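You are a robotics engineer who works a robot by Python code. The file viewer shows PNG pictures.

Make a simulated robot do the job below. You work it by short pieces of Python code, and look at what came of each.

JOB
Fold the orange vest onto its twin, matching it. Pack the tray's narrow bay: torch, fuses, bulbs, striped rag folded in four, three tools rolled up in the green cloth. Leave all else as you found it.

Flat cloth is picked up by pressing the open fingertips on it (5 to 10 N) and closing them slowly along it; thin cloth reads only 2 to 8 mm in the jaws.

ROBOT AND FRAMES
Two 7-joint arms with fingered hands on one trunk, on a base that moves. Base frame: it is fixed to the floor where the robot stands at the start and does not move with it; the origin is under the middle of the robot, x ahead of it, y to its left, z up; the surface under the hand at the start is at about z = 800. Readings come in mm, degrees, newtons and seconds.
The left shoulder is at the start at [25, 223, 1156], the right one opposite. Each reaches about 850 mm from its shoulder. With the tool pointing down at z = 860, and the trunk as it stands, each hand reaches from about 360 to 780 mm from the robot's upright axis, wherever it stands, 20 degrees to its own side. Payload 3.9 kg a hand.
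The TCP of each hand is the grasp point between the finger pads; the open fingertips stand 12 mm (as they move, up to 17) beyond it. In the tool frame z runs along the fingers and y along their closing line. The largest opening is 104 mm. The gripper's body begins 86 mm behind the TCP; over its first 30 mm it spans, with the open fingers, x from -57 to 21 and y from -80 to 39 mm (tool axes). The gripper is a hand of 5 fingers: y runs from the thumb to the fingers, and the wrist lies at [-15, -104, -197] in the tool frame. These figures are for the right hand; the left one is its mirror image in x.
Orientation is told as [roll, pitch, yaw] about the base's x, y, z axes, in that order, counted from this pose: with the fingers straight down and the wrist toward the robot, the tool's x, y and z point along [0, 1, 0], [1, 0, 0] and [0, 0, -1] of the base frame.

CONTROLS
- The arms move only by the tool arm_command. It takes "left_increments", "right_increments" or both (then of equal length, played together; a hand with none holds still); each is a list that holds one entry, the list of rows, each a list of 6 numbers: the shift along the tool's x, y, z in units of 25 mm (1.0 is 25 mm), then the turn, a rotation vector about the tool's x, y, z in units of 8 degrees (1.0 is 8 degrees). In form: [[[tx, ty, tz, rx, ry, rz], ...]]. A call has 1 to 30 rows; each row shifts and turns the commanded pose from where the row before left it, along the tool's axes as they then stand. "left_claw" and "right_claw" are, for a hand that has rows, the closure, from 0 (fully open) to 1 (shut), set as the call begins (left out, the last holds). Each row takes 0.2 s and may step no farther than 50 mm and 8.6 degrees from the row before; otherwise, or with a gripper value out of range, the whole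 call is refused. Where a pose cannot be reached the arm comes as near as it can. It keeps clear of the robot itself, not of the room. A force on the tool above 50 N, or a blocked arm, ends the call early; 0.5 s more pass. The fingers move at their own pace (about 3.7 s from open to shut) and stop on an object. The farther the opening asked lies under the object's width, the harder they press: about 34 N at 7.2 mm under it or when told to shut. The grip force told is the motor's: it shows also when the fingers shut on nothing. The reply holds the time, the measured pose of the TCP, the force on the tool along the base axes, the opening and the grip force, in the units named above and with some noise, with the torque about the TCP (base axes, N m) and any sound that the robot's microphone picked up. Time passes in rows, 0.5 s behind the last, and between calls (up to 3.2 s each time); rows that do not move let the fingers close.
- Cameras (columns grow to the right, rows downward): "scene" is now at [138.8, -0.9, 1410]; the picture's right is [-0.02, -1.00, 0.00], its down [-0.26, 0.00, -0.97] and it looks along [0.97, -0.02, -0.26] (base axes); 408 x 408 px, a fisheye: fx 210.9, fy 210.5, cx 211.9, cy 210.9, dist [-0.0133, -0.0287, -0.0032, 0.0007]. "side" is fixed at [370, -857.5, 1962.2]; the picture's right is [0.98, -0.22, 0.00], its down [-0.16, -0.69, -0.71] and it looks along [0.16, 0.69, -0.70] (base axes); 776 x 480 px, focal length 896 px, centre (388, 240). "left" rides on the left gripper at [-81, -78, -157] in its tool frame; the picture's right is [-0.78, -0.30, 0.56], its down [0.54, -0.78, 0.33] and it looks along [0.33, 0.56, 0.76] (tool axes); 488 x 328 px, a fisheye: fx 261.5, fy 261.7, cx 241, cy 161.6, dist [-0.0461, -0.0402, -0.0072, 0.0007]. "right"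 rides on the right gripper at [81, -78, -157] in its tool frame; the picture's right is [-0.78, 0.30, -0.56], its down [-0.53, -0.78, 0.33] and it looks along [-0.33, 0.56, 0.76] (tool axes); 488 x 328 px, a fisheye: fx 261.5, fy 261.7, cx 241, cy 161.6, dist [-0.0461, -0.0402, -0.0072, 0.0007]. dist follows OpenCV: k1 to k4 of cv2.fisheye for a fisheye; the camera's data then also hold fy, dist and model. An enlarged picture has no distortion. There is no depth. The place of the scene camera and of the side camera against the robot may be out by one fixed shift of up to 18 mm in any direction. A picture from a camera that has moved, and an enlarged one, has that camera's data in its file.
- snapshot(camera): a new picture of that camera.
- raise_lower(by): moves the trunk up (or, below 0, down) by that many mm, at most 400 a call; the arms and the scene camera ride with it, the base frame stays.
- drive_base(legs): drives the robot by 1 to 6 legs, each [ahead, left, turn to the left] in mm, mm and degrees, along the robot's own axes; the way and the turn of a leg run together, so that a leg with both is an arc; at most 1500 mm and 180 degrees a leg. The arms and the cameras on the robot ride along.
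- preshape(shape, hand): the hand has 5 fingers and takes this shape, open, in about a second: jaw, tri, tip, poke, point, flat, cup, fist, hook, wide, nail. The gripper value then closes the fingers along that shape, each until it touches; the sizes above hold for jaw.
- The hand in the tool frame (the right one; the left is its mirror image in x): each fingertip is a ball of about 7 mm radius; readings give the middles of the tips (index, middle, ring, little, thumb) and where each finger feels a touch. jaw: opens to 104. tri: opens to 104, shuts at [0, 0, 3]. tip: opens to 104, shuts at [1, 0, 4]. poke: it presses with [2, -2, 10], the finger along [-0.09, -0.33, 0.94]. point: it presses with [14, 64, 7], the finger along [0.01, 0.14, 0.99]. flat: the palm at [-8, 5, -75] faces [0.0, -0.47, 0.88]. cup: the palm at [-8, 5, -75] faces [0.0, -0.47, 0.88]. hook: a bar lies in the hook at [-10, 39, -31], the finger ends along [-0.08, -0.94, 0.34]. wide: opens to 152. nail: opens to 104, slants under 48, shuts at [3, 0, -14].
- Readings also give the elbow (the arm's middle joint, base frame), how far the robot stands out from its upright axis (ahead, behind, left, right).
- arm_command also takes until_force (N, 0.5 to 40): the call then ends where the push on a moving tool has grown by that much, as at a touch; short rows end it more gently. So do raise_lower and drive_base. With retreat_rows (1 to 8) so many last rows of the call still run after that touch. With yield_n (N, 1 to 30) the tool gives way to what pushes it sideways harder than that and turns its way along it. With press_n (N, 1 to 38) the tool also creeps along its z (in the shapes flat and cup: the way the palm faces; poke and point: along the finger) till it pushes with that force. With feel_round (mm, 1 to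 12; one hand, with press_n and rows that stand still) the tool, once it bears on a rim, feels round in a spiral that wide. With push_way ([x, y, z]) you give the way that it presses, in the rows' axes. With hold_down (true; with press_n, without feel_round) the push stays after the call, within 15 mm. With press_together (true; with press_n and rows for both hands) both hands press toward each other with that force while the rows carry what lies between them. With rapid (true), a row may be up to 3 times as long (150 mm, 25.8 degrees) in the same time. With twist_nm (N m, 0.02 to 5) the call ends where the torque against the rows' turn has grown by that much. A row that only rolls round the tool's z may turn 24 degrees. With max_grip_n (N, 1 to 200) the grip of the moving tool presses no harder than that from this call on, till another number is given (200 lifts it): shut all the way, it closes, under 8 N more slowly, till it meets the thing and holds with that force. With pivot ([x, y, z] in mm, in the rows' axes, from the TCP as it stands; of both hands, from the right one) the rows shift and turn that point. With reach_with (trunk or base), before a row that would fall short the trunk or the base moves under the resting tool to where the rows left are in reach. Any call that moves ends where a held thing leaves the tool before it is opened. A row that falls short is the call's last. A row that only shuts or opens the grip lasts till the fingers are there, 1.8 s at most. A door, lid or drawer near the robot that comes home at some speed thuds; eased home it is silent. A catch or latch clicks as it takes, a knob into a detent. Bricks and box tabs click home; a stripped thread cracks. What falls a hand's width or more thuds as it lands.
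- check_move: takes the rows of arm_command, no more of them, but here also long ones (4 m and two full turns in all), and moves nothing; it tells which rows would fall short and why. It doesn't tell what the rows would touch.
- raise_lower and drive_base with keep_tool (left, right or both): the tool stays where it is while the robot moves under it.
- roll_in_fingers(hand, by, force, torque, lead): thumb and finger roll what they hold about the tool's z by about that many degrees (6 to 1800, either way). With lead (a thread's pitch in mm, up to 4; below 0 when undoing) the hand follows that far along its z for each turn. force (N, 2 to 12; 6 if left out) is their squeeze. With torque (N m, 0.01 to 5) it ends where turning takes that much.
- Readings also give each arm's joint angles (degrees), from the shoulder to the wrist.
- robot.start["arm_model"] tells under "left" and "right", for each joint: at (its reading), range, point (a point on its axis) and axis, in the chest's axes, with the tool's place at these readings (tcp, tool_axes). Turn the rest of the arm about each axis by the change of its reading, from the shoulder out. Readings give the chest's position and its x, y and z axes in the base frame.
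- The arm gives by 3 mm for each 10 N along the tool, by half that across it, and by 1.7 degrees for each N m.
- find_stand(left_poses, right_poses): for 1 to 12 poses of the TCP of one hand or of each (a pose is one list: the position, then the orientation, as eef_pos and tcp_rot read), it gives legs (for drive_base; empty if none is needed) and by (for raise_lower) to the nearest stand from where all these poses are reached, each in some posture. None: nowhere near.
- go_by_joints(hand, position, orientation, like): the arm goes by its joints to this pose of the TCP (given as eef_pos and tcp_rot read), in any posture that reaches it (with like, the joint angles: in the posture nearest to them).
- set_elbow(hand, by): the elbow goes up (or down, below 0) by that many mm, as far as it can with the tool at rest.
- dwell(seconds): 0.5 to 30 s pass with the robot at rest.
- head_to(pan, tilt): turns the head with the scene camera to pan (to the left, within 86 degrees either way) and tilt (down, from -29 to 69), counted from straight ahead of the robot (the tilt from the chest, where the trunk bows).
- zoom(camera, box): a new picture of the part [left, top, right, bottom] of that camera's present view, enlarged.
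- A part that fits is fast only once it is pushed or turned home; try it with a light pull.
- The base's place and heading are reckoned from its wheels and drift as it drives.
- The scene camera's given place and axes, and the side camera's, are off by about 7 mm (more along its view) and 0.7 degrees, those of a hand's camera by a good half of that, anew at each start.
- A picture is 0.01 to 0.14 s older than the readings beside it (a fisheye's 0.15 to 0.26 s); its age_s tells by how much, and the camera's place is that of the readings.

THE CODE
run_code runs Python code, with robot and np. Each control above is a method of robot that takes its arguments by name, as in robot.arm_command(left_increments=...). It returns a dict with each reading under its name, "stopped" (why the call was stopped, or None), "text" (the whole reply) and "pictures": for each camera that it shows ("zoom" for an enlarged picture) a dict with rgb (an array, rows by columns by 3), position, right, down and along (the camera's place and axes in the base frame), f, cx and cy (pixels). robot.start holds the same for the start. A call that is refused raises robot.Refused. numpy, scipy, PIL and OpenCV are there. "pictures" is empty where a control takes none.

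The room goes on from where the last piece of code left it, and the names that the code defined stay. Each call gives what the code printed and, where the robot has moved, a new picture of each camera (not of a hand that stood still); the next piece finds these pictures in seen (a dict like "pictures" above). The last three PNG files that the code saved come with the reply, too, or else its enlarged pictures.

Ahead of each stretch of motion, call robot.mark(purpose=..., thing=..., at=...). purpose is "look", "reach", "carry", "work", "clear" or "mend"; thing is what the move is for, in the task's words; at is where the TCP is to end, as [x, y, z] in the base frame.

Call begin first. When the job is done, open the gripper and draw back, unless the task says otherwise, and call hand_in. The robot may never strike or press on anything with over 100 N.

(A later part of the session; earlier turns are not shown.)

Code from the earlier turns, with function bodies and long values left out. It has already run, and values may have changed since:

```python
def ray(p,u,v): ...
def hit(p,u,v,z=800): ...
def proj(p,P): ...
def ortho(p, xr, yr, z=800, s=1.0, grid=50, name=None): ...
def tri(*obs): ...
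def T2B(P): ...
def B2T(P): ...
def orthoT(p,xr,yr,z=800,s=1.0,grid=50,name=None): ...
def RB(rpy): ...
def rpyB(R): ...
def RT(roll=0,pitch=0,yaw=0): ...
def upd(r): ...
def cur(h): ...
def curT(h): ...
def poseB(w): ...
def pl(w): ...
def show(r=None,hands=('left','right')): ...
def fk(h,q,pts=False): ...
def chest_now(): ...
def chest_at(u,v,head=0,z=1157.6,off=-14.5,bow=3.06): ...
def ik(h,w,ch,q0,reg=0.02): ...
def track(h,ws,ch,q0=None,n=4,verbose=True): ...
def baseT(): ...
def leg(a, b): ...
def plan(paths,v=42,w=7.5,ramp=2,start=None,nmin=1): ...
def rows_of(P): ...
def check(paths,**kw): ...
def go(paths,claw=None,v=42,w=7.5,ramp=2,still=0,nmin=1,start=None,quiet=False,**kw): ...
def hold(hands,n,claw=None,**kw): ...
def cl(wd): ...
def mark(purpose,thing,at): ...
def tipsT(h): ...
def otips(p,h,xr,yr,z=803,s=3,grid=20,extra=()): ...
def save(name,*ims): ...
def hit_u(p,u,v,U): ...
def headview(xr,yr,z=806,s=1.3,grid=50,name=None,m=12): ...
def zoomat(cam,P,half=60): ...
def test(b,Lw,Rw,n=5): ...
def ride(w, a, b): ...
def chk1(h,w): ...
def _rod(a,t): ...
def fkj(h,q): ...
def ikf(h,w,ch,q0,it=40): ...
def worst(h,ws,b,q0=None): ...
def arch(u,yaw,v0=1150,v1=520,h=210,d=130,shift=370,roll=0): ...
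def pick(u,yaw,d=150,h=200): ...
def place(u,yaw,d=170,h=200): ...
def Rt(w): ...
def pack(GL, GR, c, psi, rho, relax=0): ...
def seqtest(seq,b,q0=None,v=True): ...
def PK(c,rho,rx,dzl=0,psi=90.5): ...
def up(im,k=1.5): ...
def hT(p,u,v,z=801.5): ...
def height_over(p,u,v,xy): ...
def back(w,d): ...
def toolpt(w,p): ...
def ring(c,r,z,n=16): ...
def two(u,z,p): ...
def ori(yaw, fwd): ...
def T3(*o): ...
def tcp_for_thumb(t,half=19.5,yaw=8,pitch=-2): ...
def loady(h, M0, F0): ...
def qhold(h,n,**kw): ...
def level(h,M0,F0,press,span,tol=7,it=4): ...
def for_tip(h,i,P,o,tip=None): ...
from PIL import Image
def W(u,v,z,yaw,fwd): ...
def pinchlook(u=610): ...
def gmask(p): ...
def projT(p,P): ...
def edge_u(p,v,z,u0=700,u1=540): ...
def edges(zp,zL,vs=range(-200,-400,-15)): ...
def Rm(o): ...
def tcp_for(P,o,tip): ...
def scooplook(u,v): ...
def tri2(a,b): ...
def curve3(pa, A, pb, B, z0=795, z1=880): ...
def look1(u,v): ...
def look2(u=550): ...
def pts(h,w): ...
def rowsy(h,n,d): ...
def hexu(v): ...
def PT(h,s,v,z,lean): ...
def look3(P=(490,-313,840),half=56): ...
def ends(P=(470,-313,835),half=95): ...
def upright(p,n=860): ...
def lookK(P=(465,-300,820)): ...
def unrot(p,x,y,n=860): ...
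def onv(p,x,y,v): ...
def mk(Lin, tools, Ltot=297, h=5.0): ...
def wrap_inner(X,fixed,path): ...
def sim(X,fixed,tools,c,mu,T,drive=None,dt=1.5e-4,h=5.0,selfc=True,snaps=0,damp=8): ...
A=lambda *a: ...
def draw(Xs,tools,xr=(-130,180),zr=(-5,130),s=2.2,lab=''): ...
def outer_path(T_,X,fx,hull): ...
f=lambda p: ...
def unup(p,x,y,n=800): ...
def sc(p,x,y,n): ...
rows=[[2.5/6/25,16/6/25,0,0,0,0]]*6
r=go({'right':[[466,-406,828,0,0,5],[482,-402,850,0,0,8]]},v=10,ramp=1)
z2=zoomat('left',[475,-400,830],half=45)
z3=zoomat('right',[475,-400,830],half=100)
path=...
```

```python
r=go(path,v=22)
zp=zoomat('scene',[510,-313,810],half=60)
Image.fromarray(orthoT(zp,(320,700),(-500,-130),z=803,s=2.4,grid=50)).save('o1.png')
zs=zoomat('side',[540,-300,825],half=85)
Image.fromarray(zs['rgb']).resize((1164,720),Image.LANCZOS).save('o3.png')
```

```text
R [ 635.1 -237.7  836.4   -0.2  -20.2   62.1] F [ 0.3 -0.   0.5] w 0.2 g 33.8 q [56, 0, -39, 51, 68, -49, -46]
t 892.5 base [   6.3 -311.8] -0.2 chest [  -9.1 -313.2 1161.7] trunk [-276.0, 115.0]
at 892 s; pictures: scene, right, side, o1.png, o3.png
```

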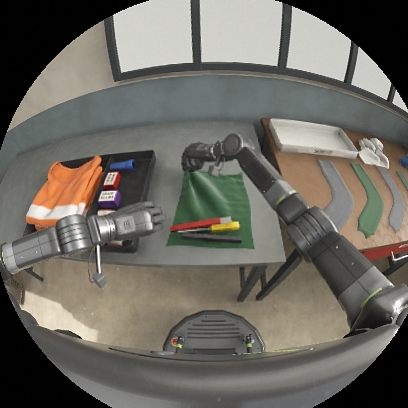

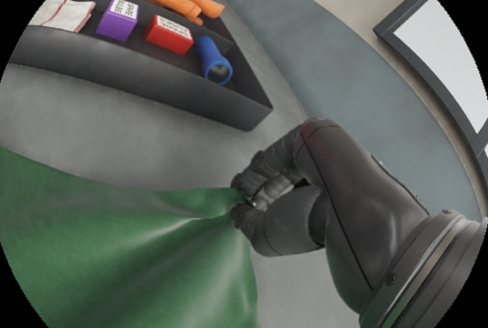

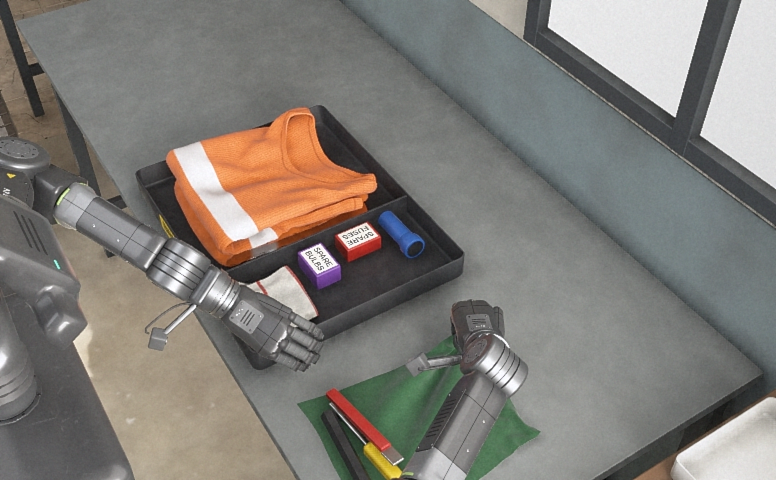

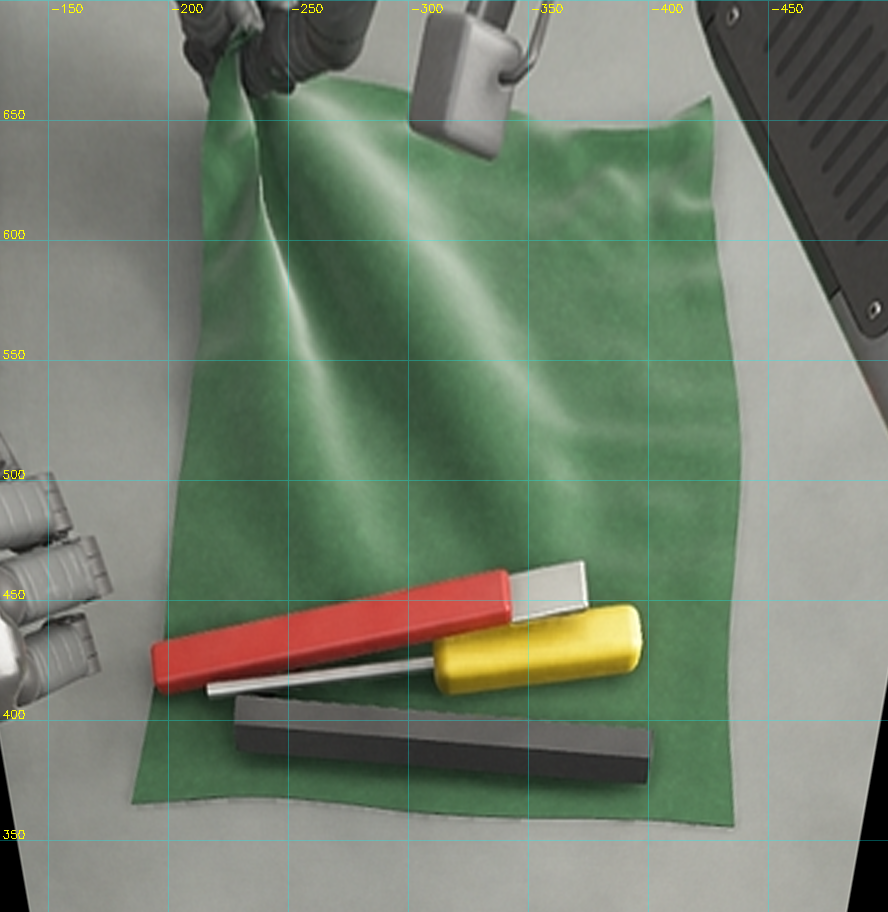

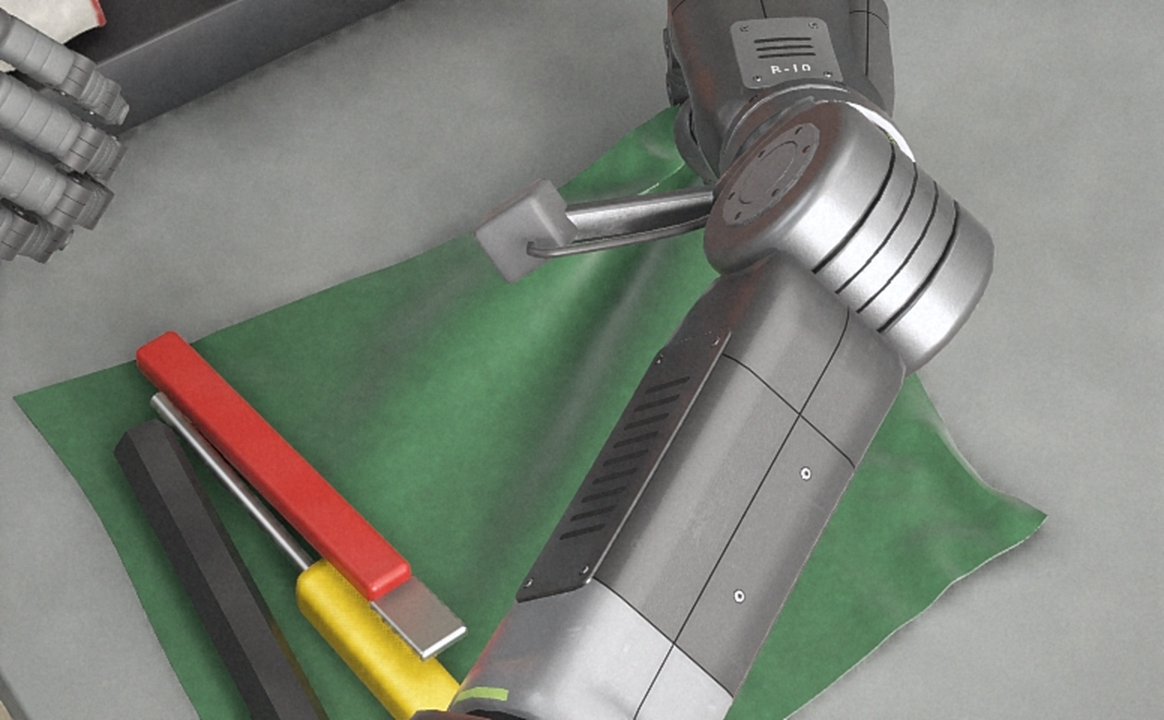

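```python
r=go({'right':[[635,-220,828,0,-20,66],[635,-212,818,0,-20,68]]},v=9,ramp=1)
r=hold(['right'],3,claw={'right':cl(34)})
mark('clear','green cloth',[640,-215,880])
r=go({'right':[[640,-203,830,0,-18,68],[640,-203,868,0,-14,66]]},v=14,ramp=1)
zp=zoomat('scene',[510,-313,810],half=60)
Image.fromarray(orthoT(zp,(320,700),(-500,-130),z=803,s=2.4,grid=50)).save('o1.png')
z3=zoomat('right',[630,-220,810],half=110)
Image.fromarray(upright(z3,800)).save('o2.png')
```

```text
R [ 635.  -212.1  819.2    0.2  -20.2   68.1] F [ 0.  -0.2  0.3] w 0.2 g 33.5 q [61, -4, -43, 36, 81, -49, -61]
t 893.9 base [   6.3 -311.8] -0.2 chest [  -9.  -313.  1161.2] trunk [-276.0, 115.0]
R [ 635.3 -211.5  821.2    0.2  -20.3   68.1] F [0.7 1.2 4.2] w 35.4 g 0.0 q [61, -4, -43, 36, 81, -49, -61]
t 895.4 base [   6.3 -311.7] -0.2 chest [  -9.4 -312.9 1161.2] trunk [-276.0, 115.0]
R [ 639.6 -203.5  865.5    0.   -13.7   65.7] F [0.4 0.3 0.5] w 32.9 g 0.1 q [71, -2, -63, 39, 87, -47, -43]
t 896.9 base [   6.3 -311.8] -0.2 chest [  -8.9 -313.  1161.8] trunk [-276.0, 115.0]
at 897 s; pictures: scene, right, side, o1.png, o2.png
```

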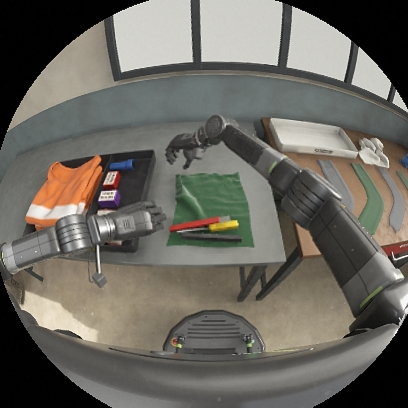

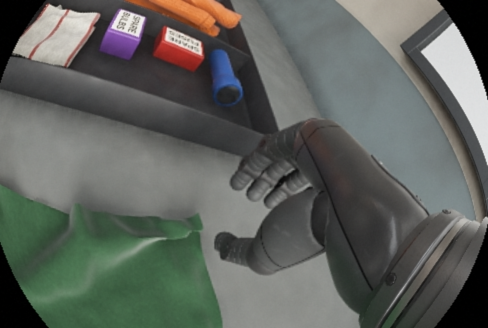

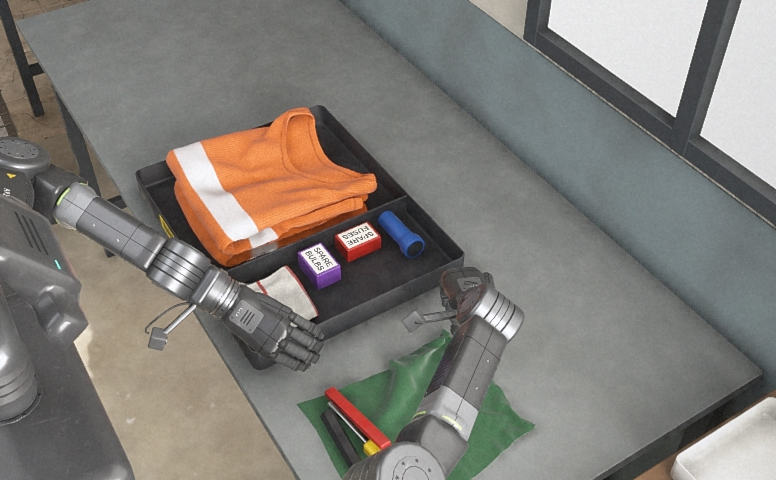

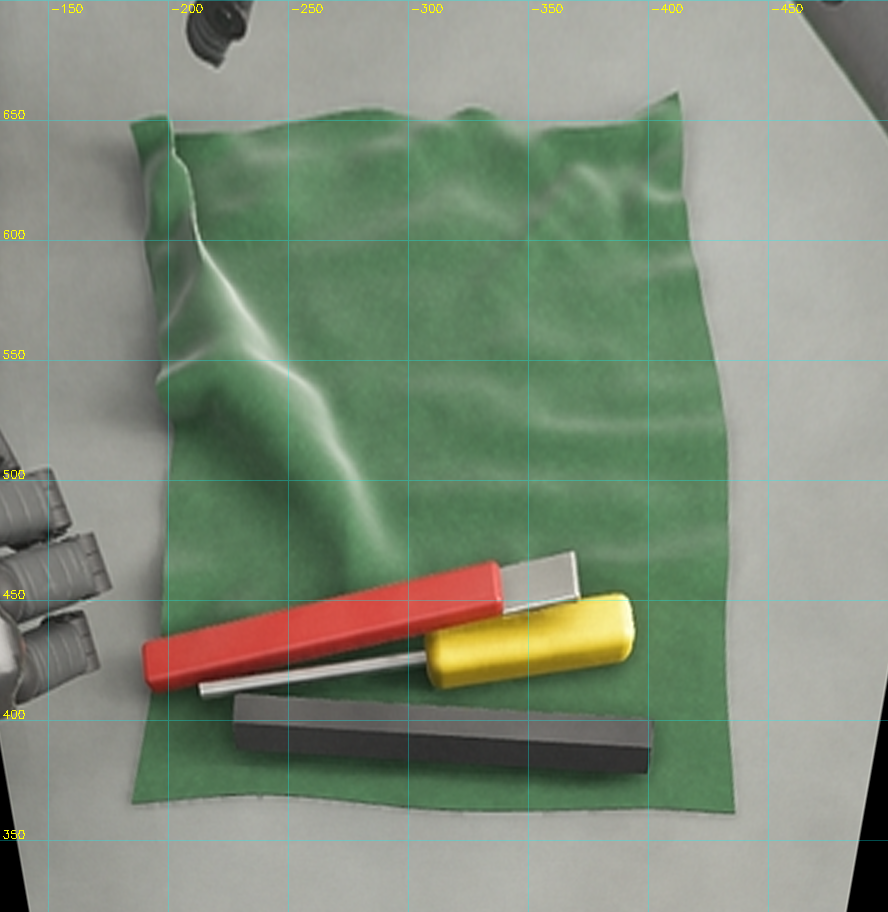

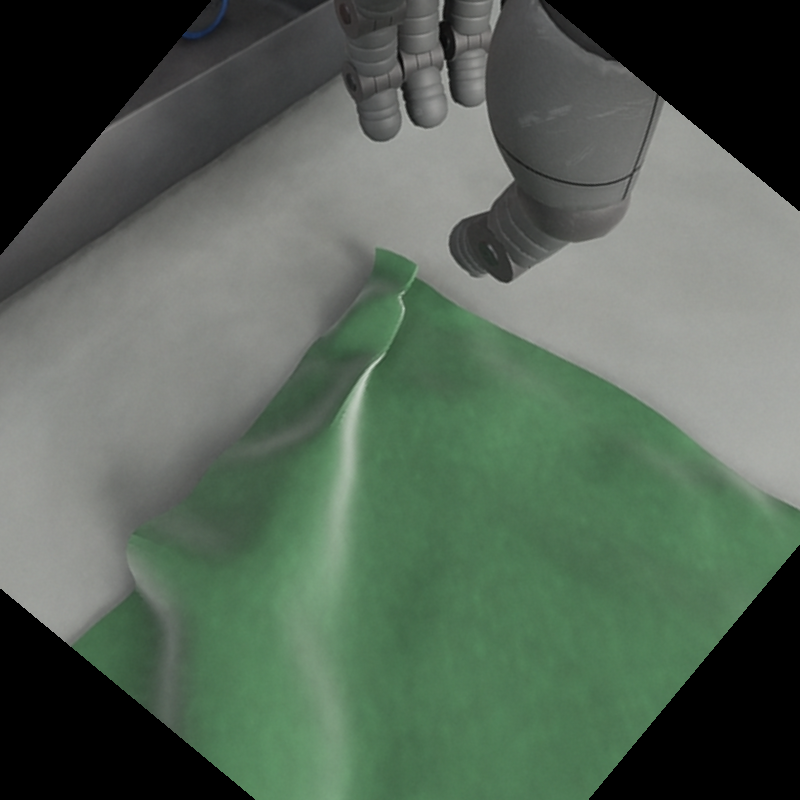

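```python
mark('mend','knife, lift it aside',[430,-274,824])
print(curT('left'))
paths={'left':[[396,-175,895,22,-6,-55],[420,-240,890,-4,0,-12],[430,-274,866,-8,0,5]],
       'right':[[590,-330,905,0,-8,55],[490,-470,910,0,0,40],[440,-530,890,0,0,35]]}
check(paths,v=40)
print(pts('left',paths['left'][-1]),pts('right',paths['right'][-1]))
```

```text
[ 389.2 -147.7  878.    35.1   -6.9  -80.3]
15 rows; every row is in reach
left fingertips at the last pose, as now bent (base frame): [[520.0, -119.0, 863.0], [513.0, -104.0, 860.0], [506.0, -89.0, 862.0], [501.0, -72.0, 872.0], [471.0, -134.0, 863.0]]
right fingertips at the last pose, as now bent (base frame): [[596.0, -341.0, 885.0], [610.0, -351.0, 885.0], [623.0, -360.0, 889.0], [637.0, -367.0, 901.0], [572.0, -384.0, 886.0]]
{'cam': [357, -339, 1033], 'wrist': [323, -241, 1059], 'thumb': [369, -270, 930], 'knuck': [470, -271, 937], 'little': [460, -213, 918]} {'cam': [330, -508, 1047], 'wrist': [363, -602, 1087], 'thumb': [391, -564, 955], 'knuck': [467, -499, 960], 'little': [497, -551, 950]}
at 897 s; pictures: scene, side
```

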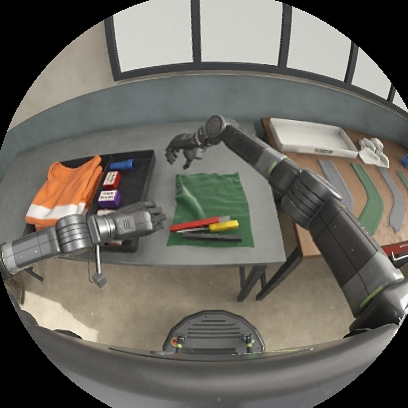

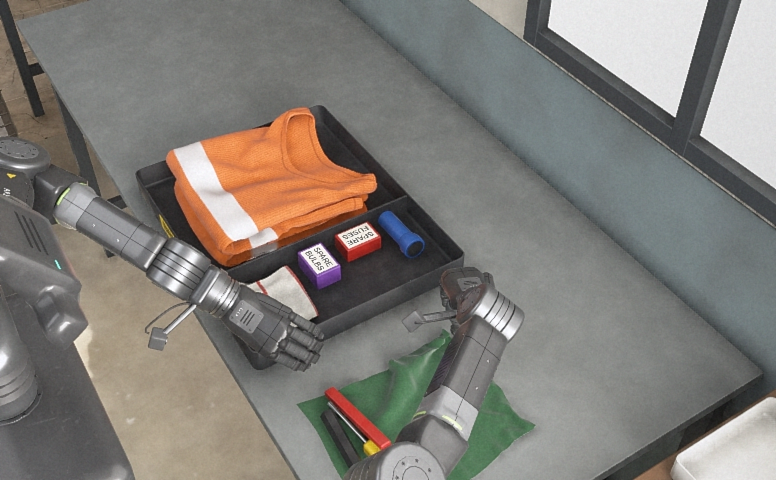

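```python
r=go(paths,v=40,claw={'left':cl(40),'right':cl(70)})
z1=zoomat('left',[430,-280,820],half=130)
z2=zoomat('right',[430,-290,820],half=60)
pl_=robot.snapshot(camera='left')['pictures']['left']
save('o1.png',upright(z1,800),upright(z2,800))
Image.fromarray(otips(pl_,'left',(350,500),(-420,-170),z=822,s=4,grid=20)).save('o2.png')
```

```text
L [ 429.3 -274.   866.2   -8.1   -0.1    4.9] F [-0.1 -0.5  0.3] w 40.2 g 0.1 q [48, 26, -62, 122, 20, -98, 77]
R [ 441.  -531.2  888.7    0.1   -0.3   35.1] F [0.  0.  0.5] w 71.8 g 0.1 q [60, 65, -65, 120, 64, -56, 20]
t 901.1 base [   6.3 -311.8] -0.2 chest [  -9.6 -316.1 1161.9] trunk [-276.0, 115.0]
at 901 s; pictures: scene, right, left, side, o1.png, o2.png
```

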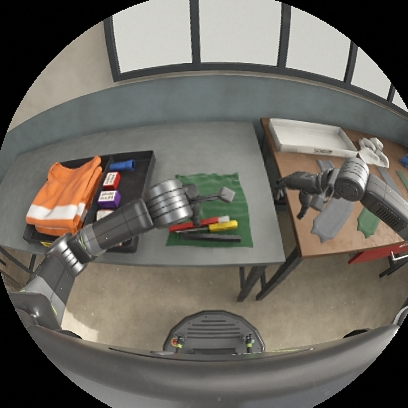

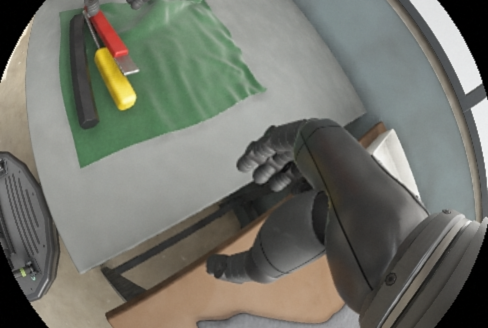

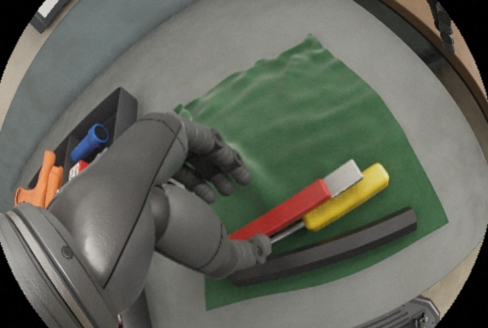

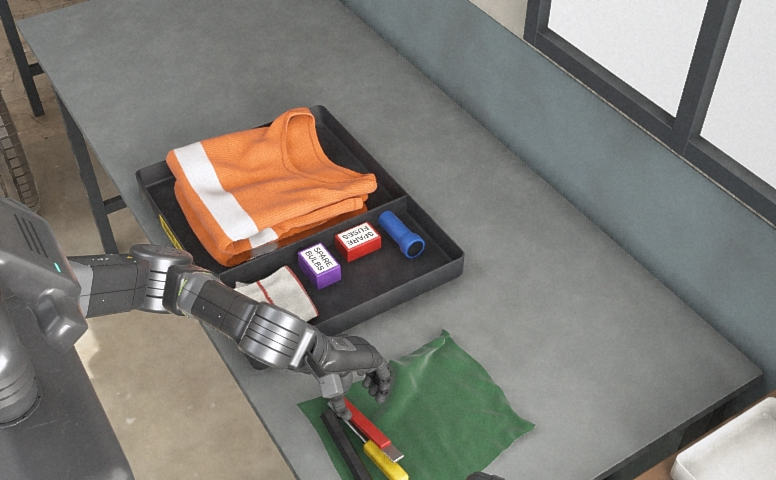

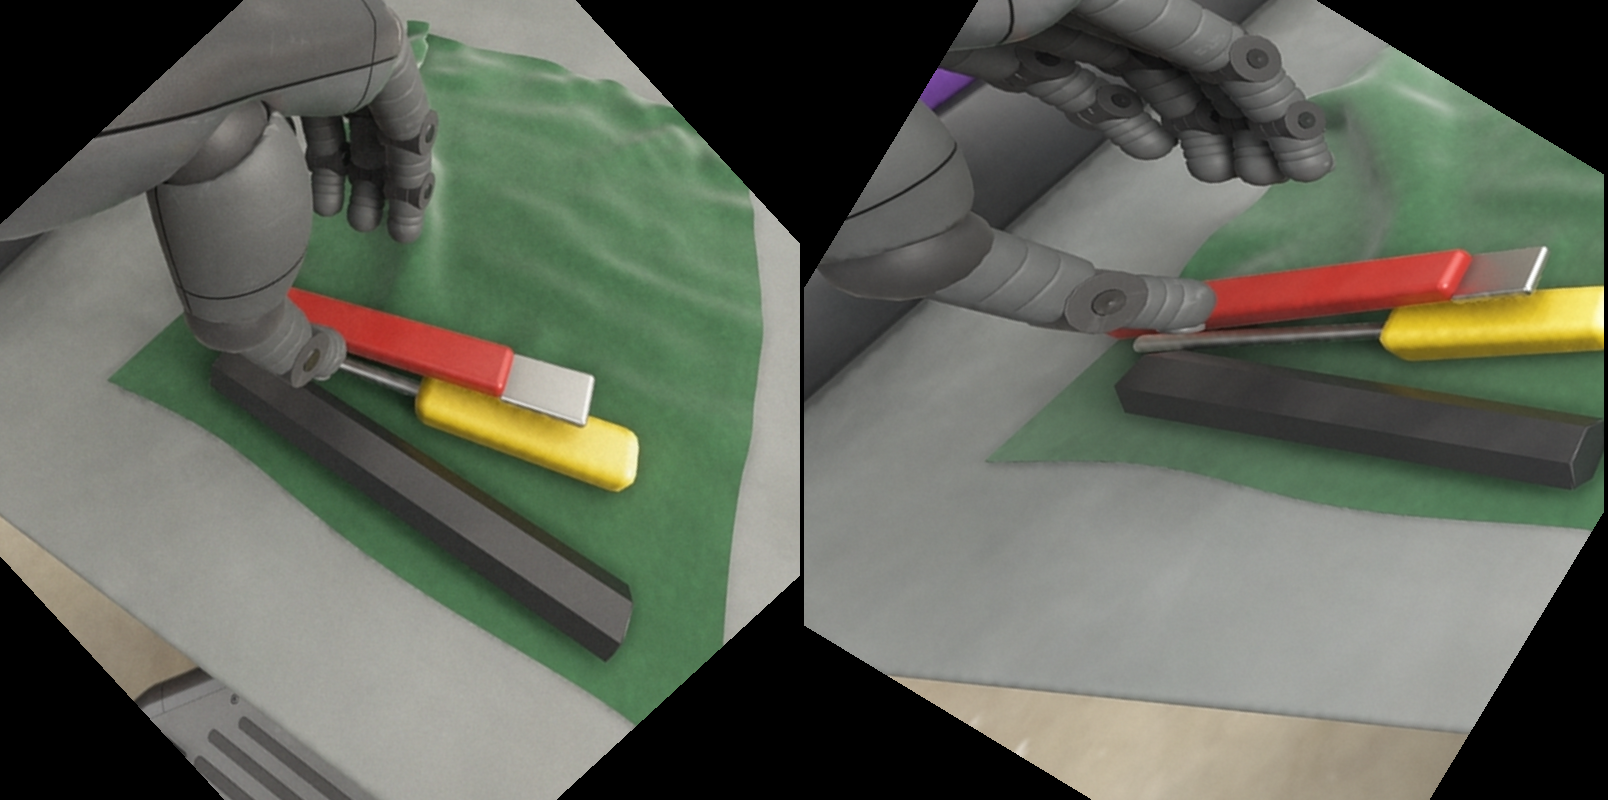

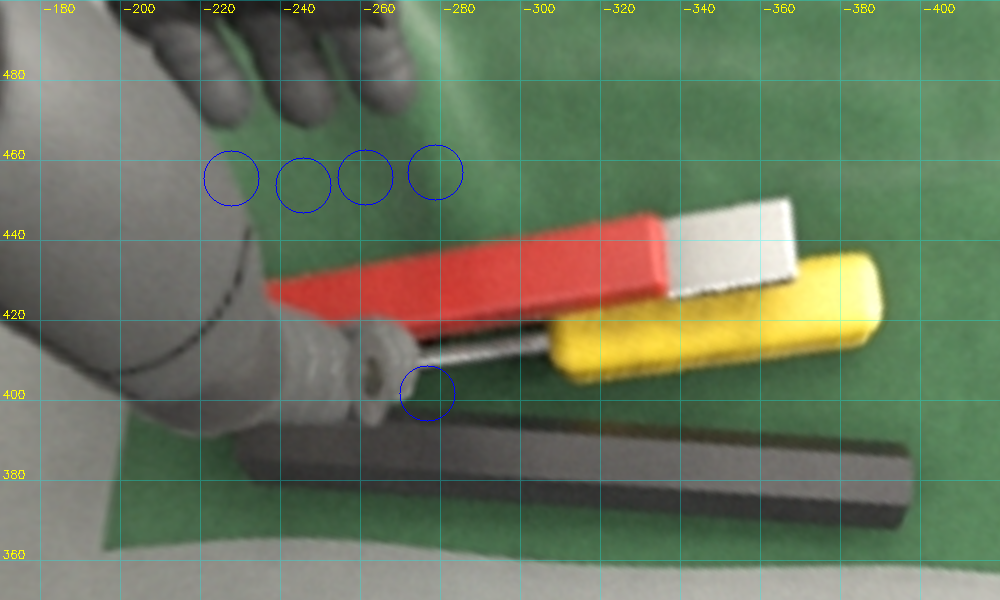

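```python
r=go({'left':[[428.5,-275,838,-9,0,6.5]]},v=10,ramp=1,claw={'left':cl(31)})
r=go({'left':[[428.5,-275,822.5,-9,0,6.5]]},v=4,ramp=0,until_force=2)
print(tipsT('left'))
r=hold(['left'],4,claw={'left':1.0},max_grip_n=15)
print([l for l in r['text'].split('\n') if 'touch' in l or 'feel' in l])
z1=zoomat('left',[430,-280,820],half=100)
z2=zoomat('right',[430,-290,820],half=50)
save('o1.png',upright(z1,800),upright(z2,800))
```

```text
L [ 428.5 -274.3  837.9   -8.5    0.1    6.5] F [ 0.4 -0.4  0.4] w 29.2 g 0.0 q [45, 27, -64, 120, 17, -95, 79]
t 902.2 base [   6.3 -311.8] -0.2 chest [  -9.6 -316.2 1162. ] trunk [-276.0, 115.0]
L [ 428.9 -275.4  822.3   -8.9    0.2    6.5] F [ 0.3 -0.1  0.5] w 29.4 g 0.0 q [44, 27, -65, 119, 15, -92, 80]
t 903.5 base [   6.3 -311.8] -0.2 chest [  -9.7 -316.2 1162. ] trunk [-276.0, 115.0]
[[ 451.7 -278.5  819.3]
 [ 450.2 -263.2  817.1]
 [ 448.4 -245.6  818. ]
 [ 448.6 -228.5  827.1]
 [ 406.7 -278.9  819. ]]
L [ 428.8 -275.2  822.4   -8.9    0.2    6.5] F [0.  0.1 0.8] w 10.8 g 14.8 q [44, 27, -65, 119, 15, -92, 79]
t 905.5 base [   6.3 -311.8] -0.2 chest [  -9.8 -316.1 1162. ] trunk [-276.0, 115.0]
['left_touch: [[-7.7, 8.8, 3.9], [10.7, 7.1, 4.0], [27.0, 6.8, 0.0], -, [-0.7, -10.3, 3.3]]']
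at 906 s; pictures: scene, left, side, o1.png
```

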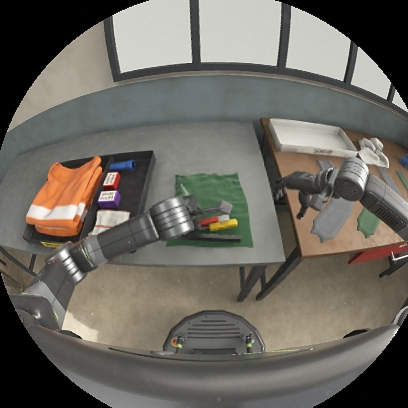

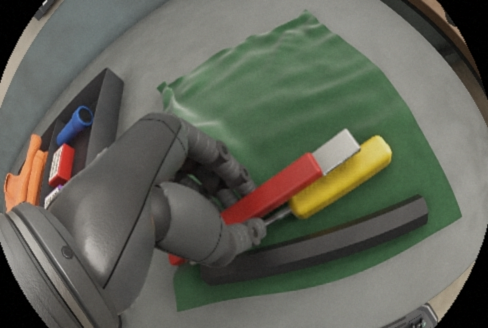

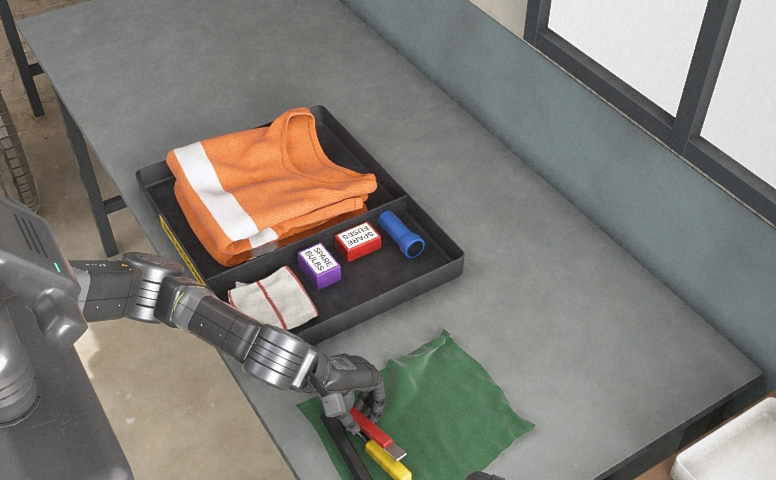

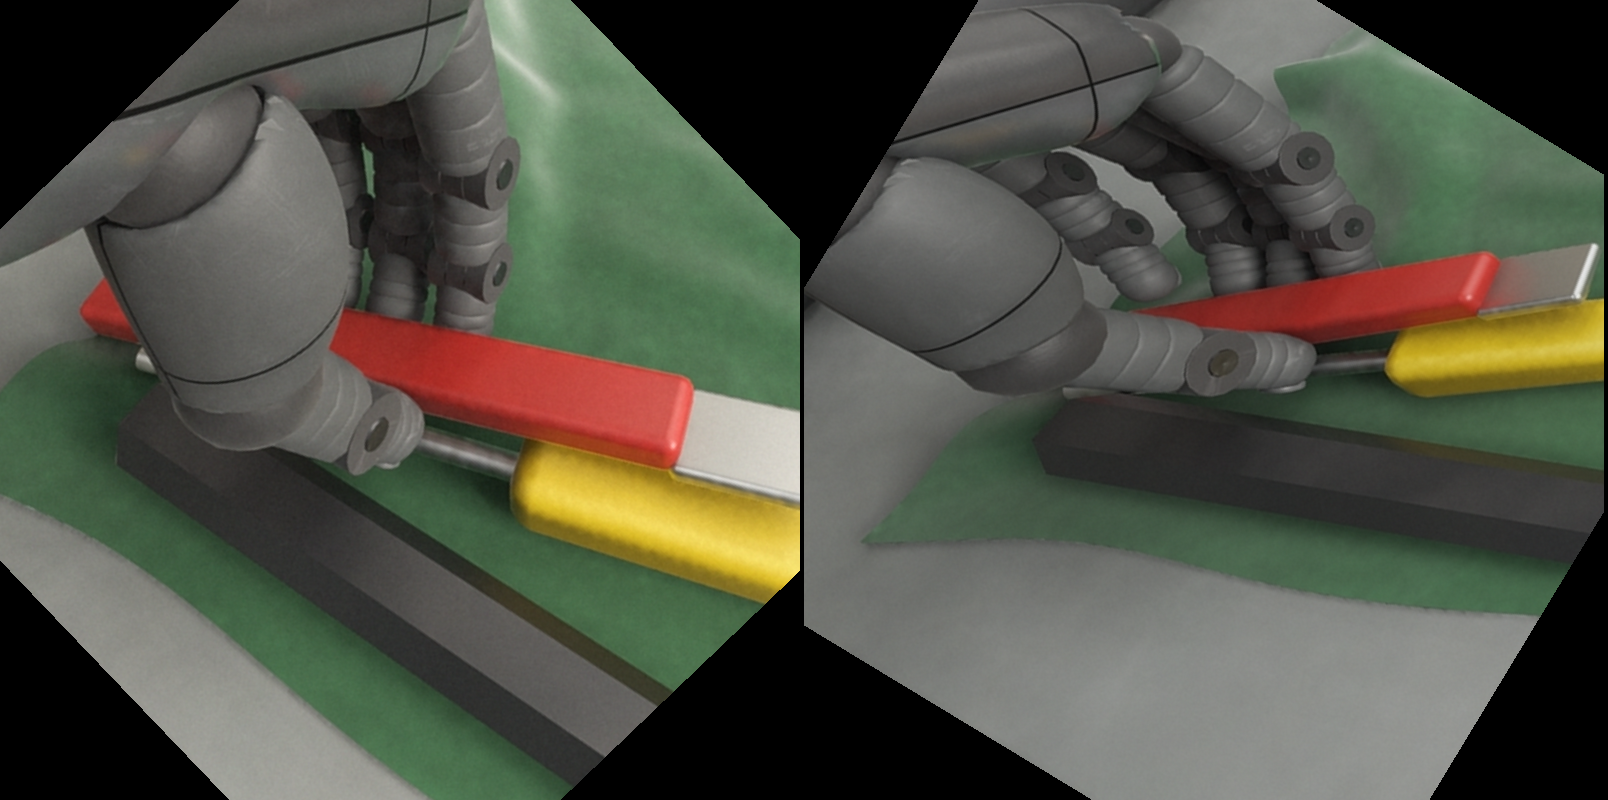

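```python
r=go({'left':[[430,-275,845,-7,0,6],[436,-262,872,-3,0,4]]},v=14,ramp=1)
mark('mend','hex bar and screwdriver',[401,-326,814])
paths={'left':[[455,-200,905,0,0,0],[480,-120,915,0,0,-4],[490,-90,915,0,0,-5]],
       'right':[[430,-470,893,0,0,26],[408,-370,885,0,0,12],[401,-326,858,0,0,7]]}
r=go(paths,v=34)
pr=robot.snapshot(camera='right')['pictures']['right']
Image.fromarray(otips(pr,'right',(340,500),(-450,-170),z=812,s=4,grid=20)).save('o1.png')
z1=zoomat('left',[490,-120,915],half=150)
Image.fromarray(upright(z1,800)).save('o2.png')
```

```text
L [ 435.8 -261.8  872.4   -3.5   -0.2    4.1] F [ 0.4 -0.3 -0.4] w 10.8 g 15.7 q [50, 26, -62, 121, 21, -101, 74]
t 906.9 base [   6.3 -311.8] -0.2 chest [  -9.5 -316.1 1162. ] trunk [-276.0, 115.0]
L [490.1 -90.8 915.2   0.1  -0.1  -4.8] F [ 0.5 -0.3 -0.7] w 11.0 g 15.0 q [52, 52, -48, 118, 44, -82, 47]
R [ 400.5 -326.1  856.9   -0.3   -0.1    7.2] F [ 0.1 -0.   0.6] w 71.8 g 0.0 q [58, 23, -77, 122, 24, -98, 76]
t 909.9 base [   6.3 -311.8] -0.2 chest [  -9.2 -313.9 1161.6] trunk [-276.0, 115.0]
at 910 s; pictures: scene, right, left, side, o1.png, o2.png
```

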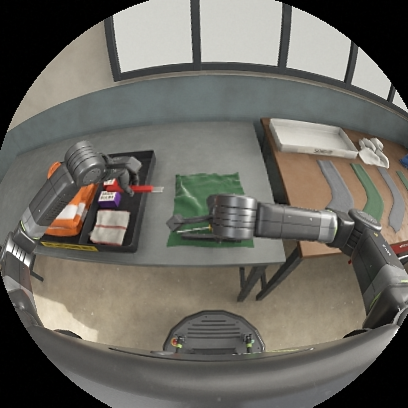

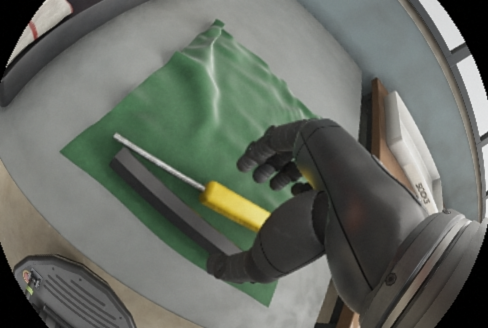

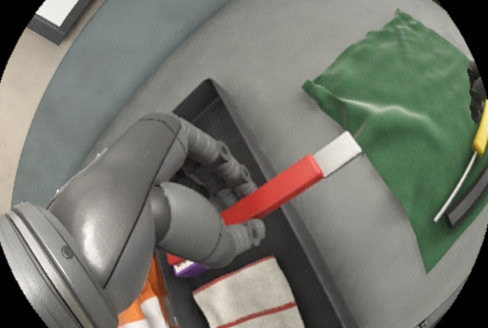

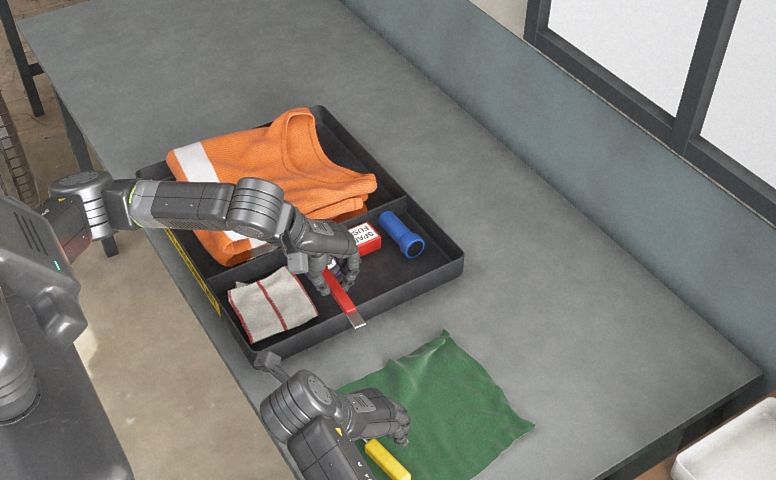

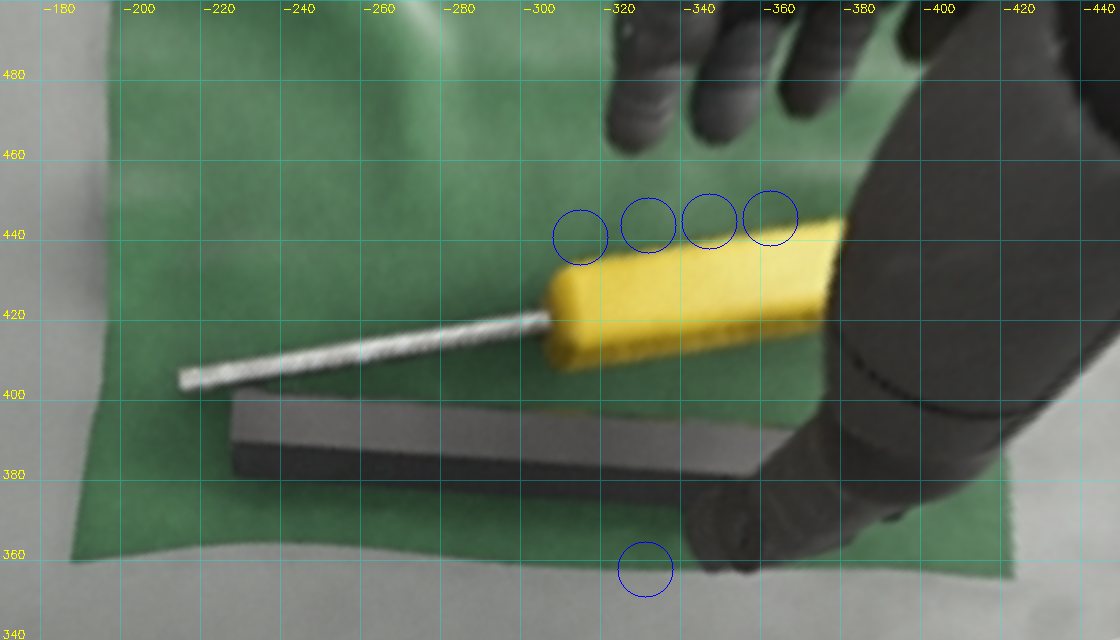

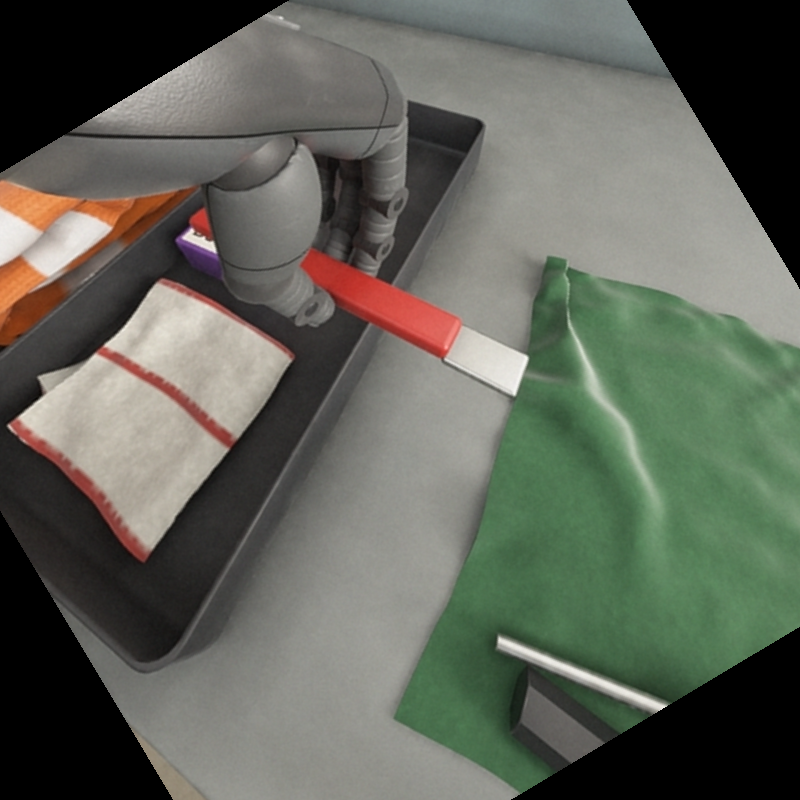

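```python
r=go({'right':[[404.5,-327,832,0,0,6]]},v=10,ramp=1)
r=go({'right':[[404.5,-327,815,0,0,6]]},v=4,ramp=0,until_force=2)
r=hold(['right'],7,claw={'right':1.0},max_grip_n=15)
print([l for l in r['text'].split('\n') if 'right_touch' in l])
z1=zoomat('right',[405,-300,812],half=140)
z2=zoomat('left',[405,-280,812],half=50)
save('o1.png',upright(z1,800),upright(z2,800))
```

```text
R [ 405.3 -327.2  832.5   -0.     0.1    5.7] F [ 0.1 -0.   0.4] w 71.8 g 0.1 q [56, 23, -78, 119, 22, -95, 77]
t 911.1 base [   6.3 -311.8] -0.2 chest [  -9.1 -313.7 1161.6] trunk [-276.0, 115.0]
R [ 403.9 -326.8  815.2    0.     0.2    6.2] F [ 0.4 -0.3  0.5] w 71.8 g 0.0 q [54, 24, -80, 118, 20, -93, 77]
t 912.7 base [   6.3 -311.8] -0.2 chest [  -9.1 -313.8 1161.6] trunk [-276.0, 115.0]
R [ 403.1 -326.7  815.7    0.     0.3    6.2] F [-0.7 -0.1  2.8] w 35.9 g 15.2 q [54, 24, -80, 118, 20, -93, 77]
t 919.3 base [   6.3 -311.8] -0.2 chest [  -9.5 -313.7 1161.6] trunk [-276.0, 115.0]
['right_touch: [[7.0, 17.3, 4.5], [-9.6, 15.9, 4.6], [-26.2, 13.4, 0.2], -, [-1.1, -27.9, 5.3]]']
at 920 s; pictures: scene, right, side, o1.png
```

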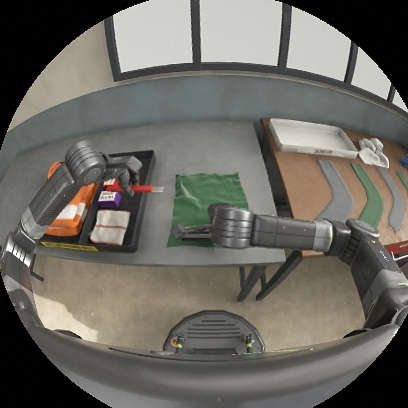

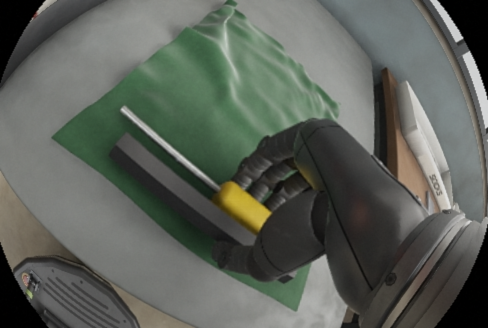

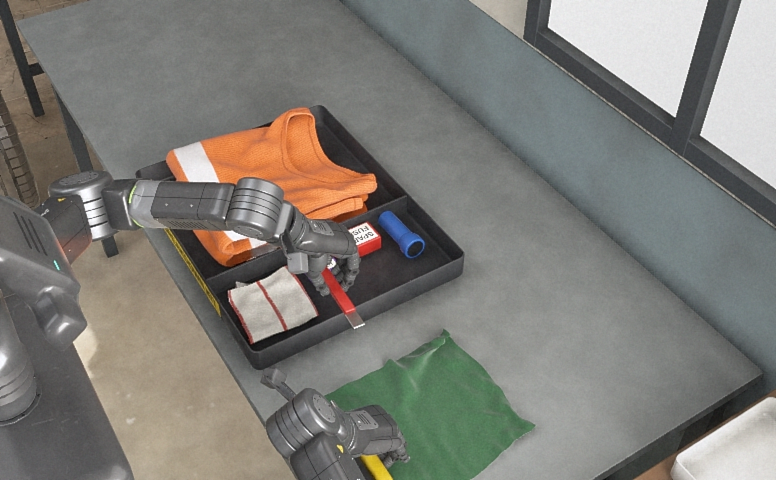

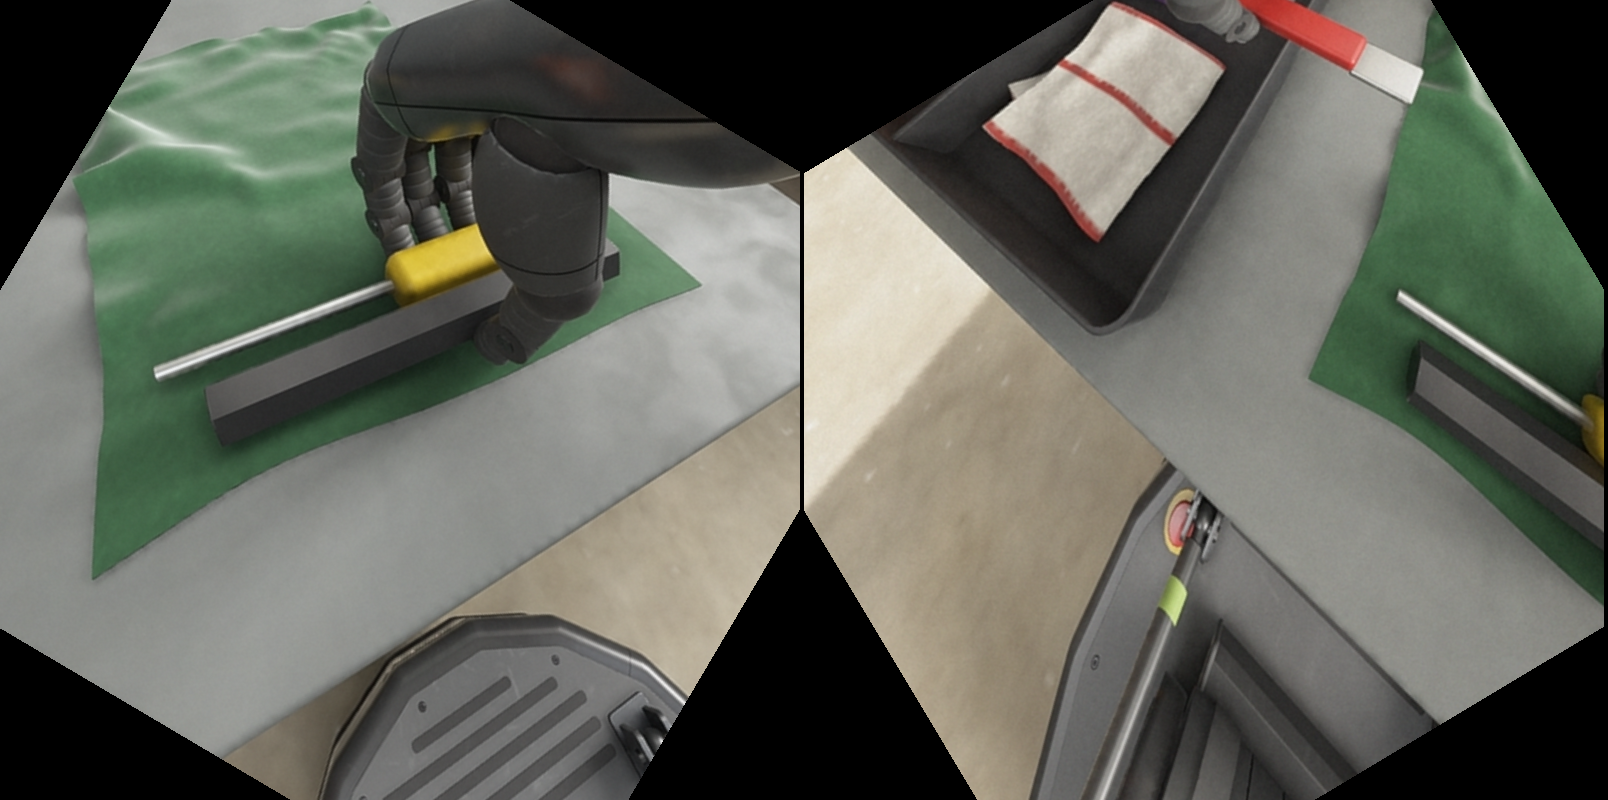

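```python
mark('mend','hex bar and screwdriver, lay them further in',[483,-331,815])
r=go({'right':[[403,-327,828,0,0,6.2],[410,-327,840,0,0,6]]},v=7,ramp=1)
z1=zoomat('right',[410,-300,825],half=140)
z2=zoomat('left',[410,-280,820],half=50)
save('o1.png',upright(z1,800),upright(z2,800))
```

```text
R [ 410.4 -326.8  839.    -0.1    0.     6.2] F [ 0.  -0.2  0.4] w 15.4 g 0.0 q [57, 23, -78, 119, 23, -95, 76]
t 922.4 base [   6.3 -311.8] -0.2 chest [  -9.2 -313.8 1162.1] trunk [-276.0, 115.0]
at 923 s; pictures: scene, right, side, o1.png
```

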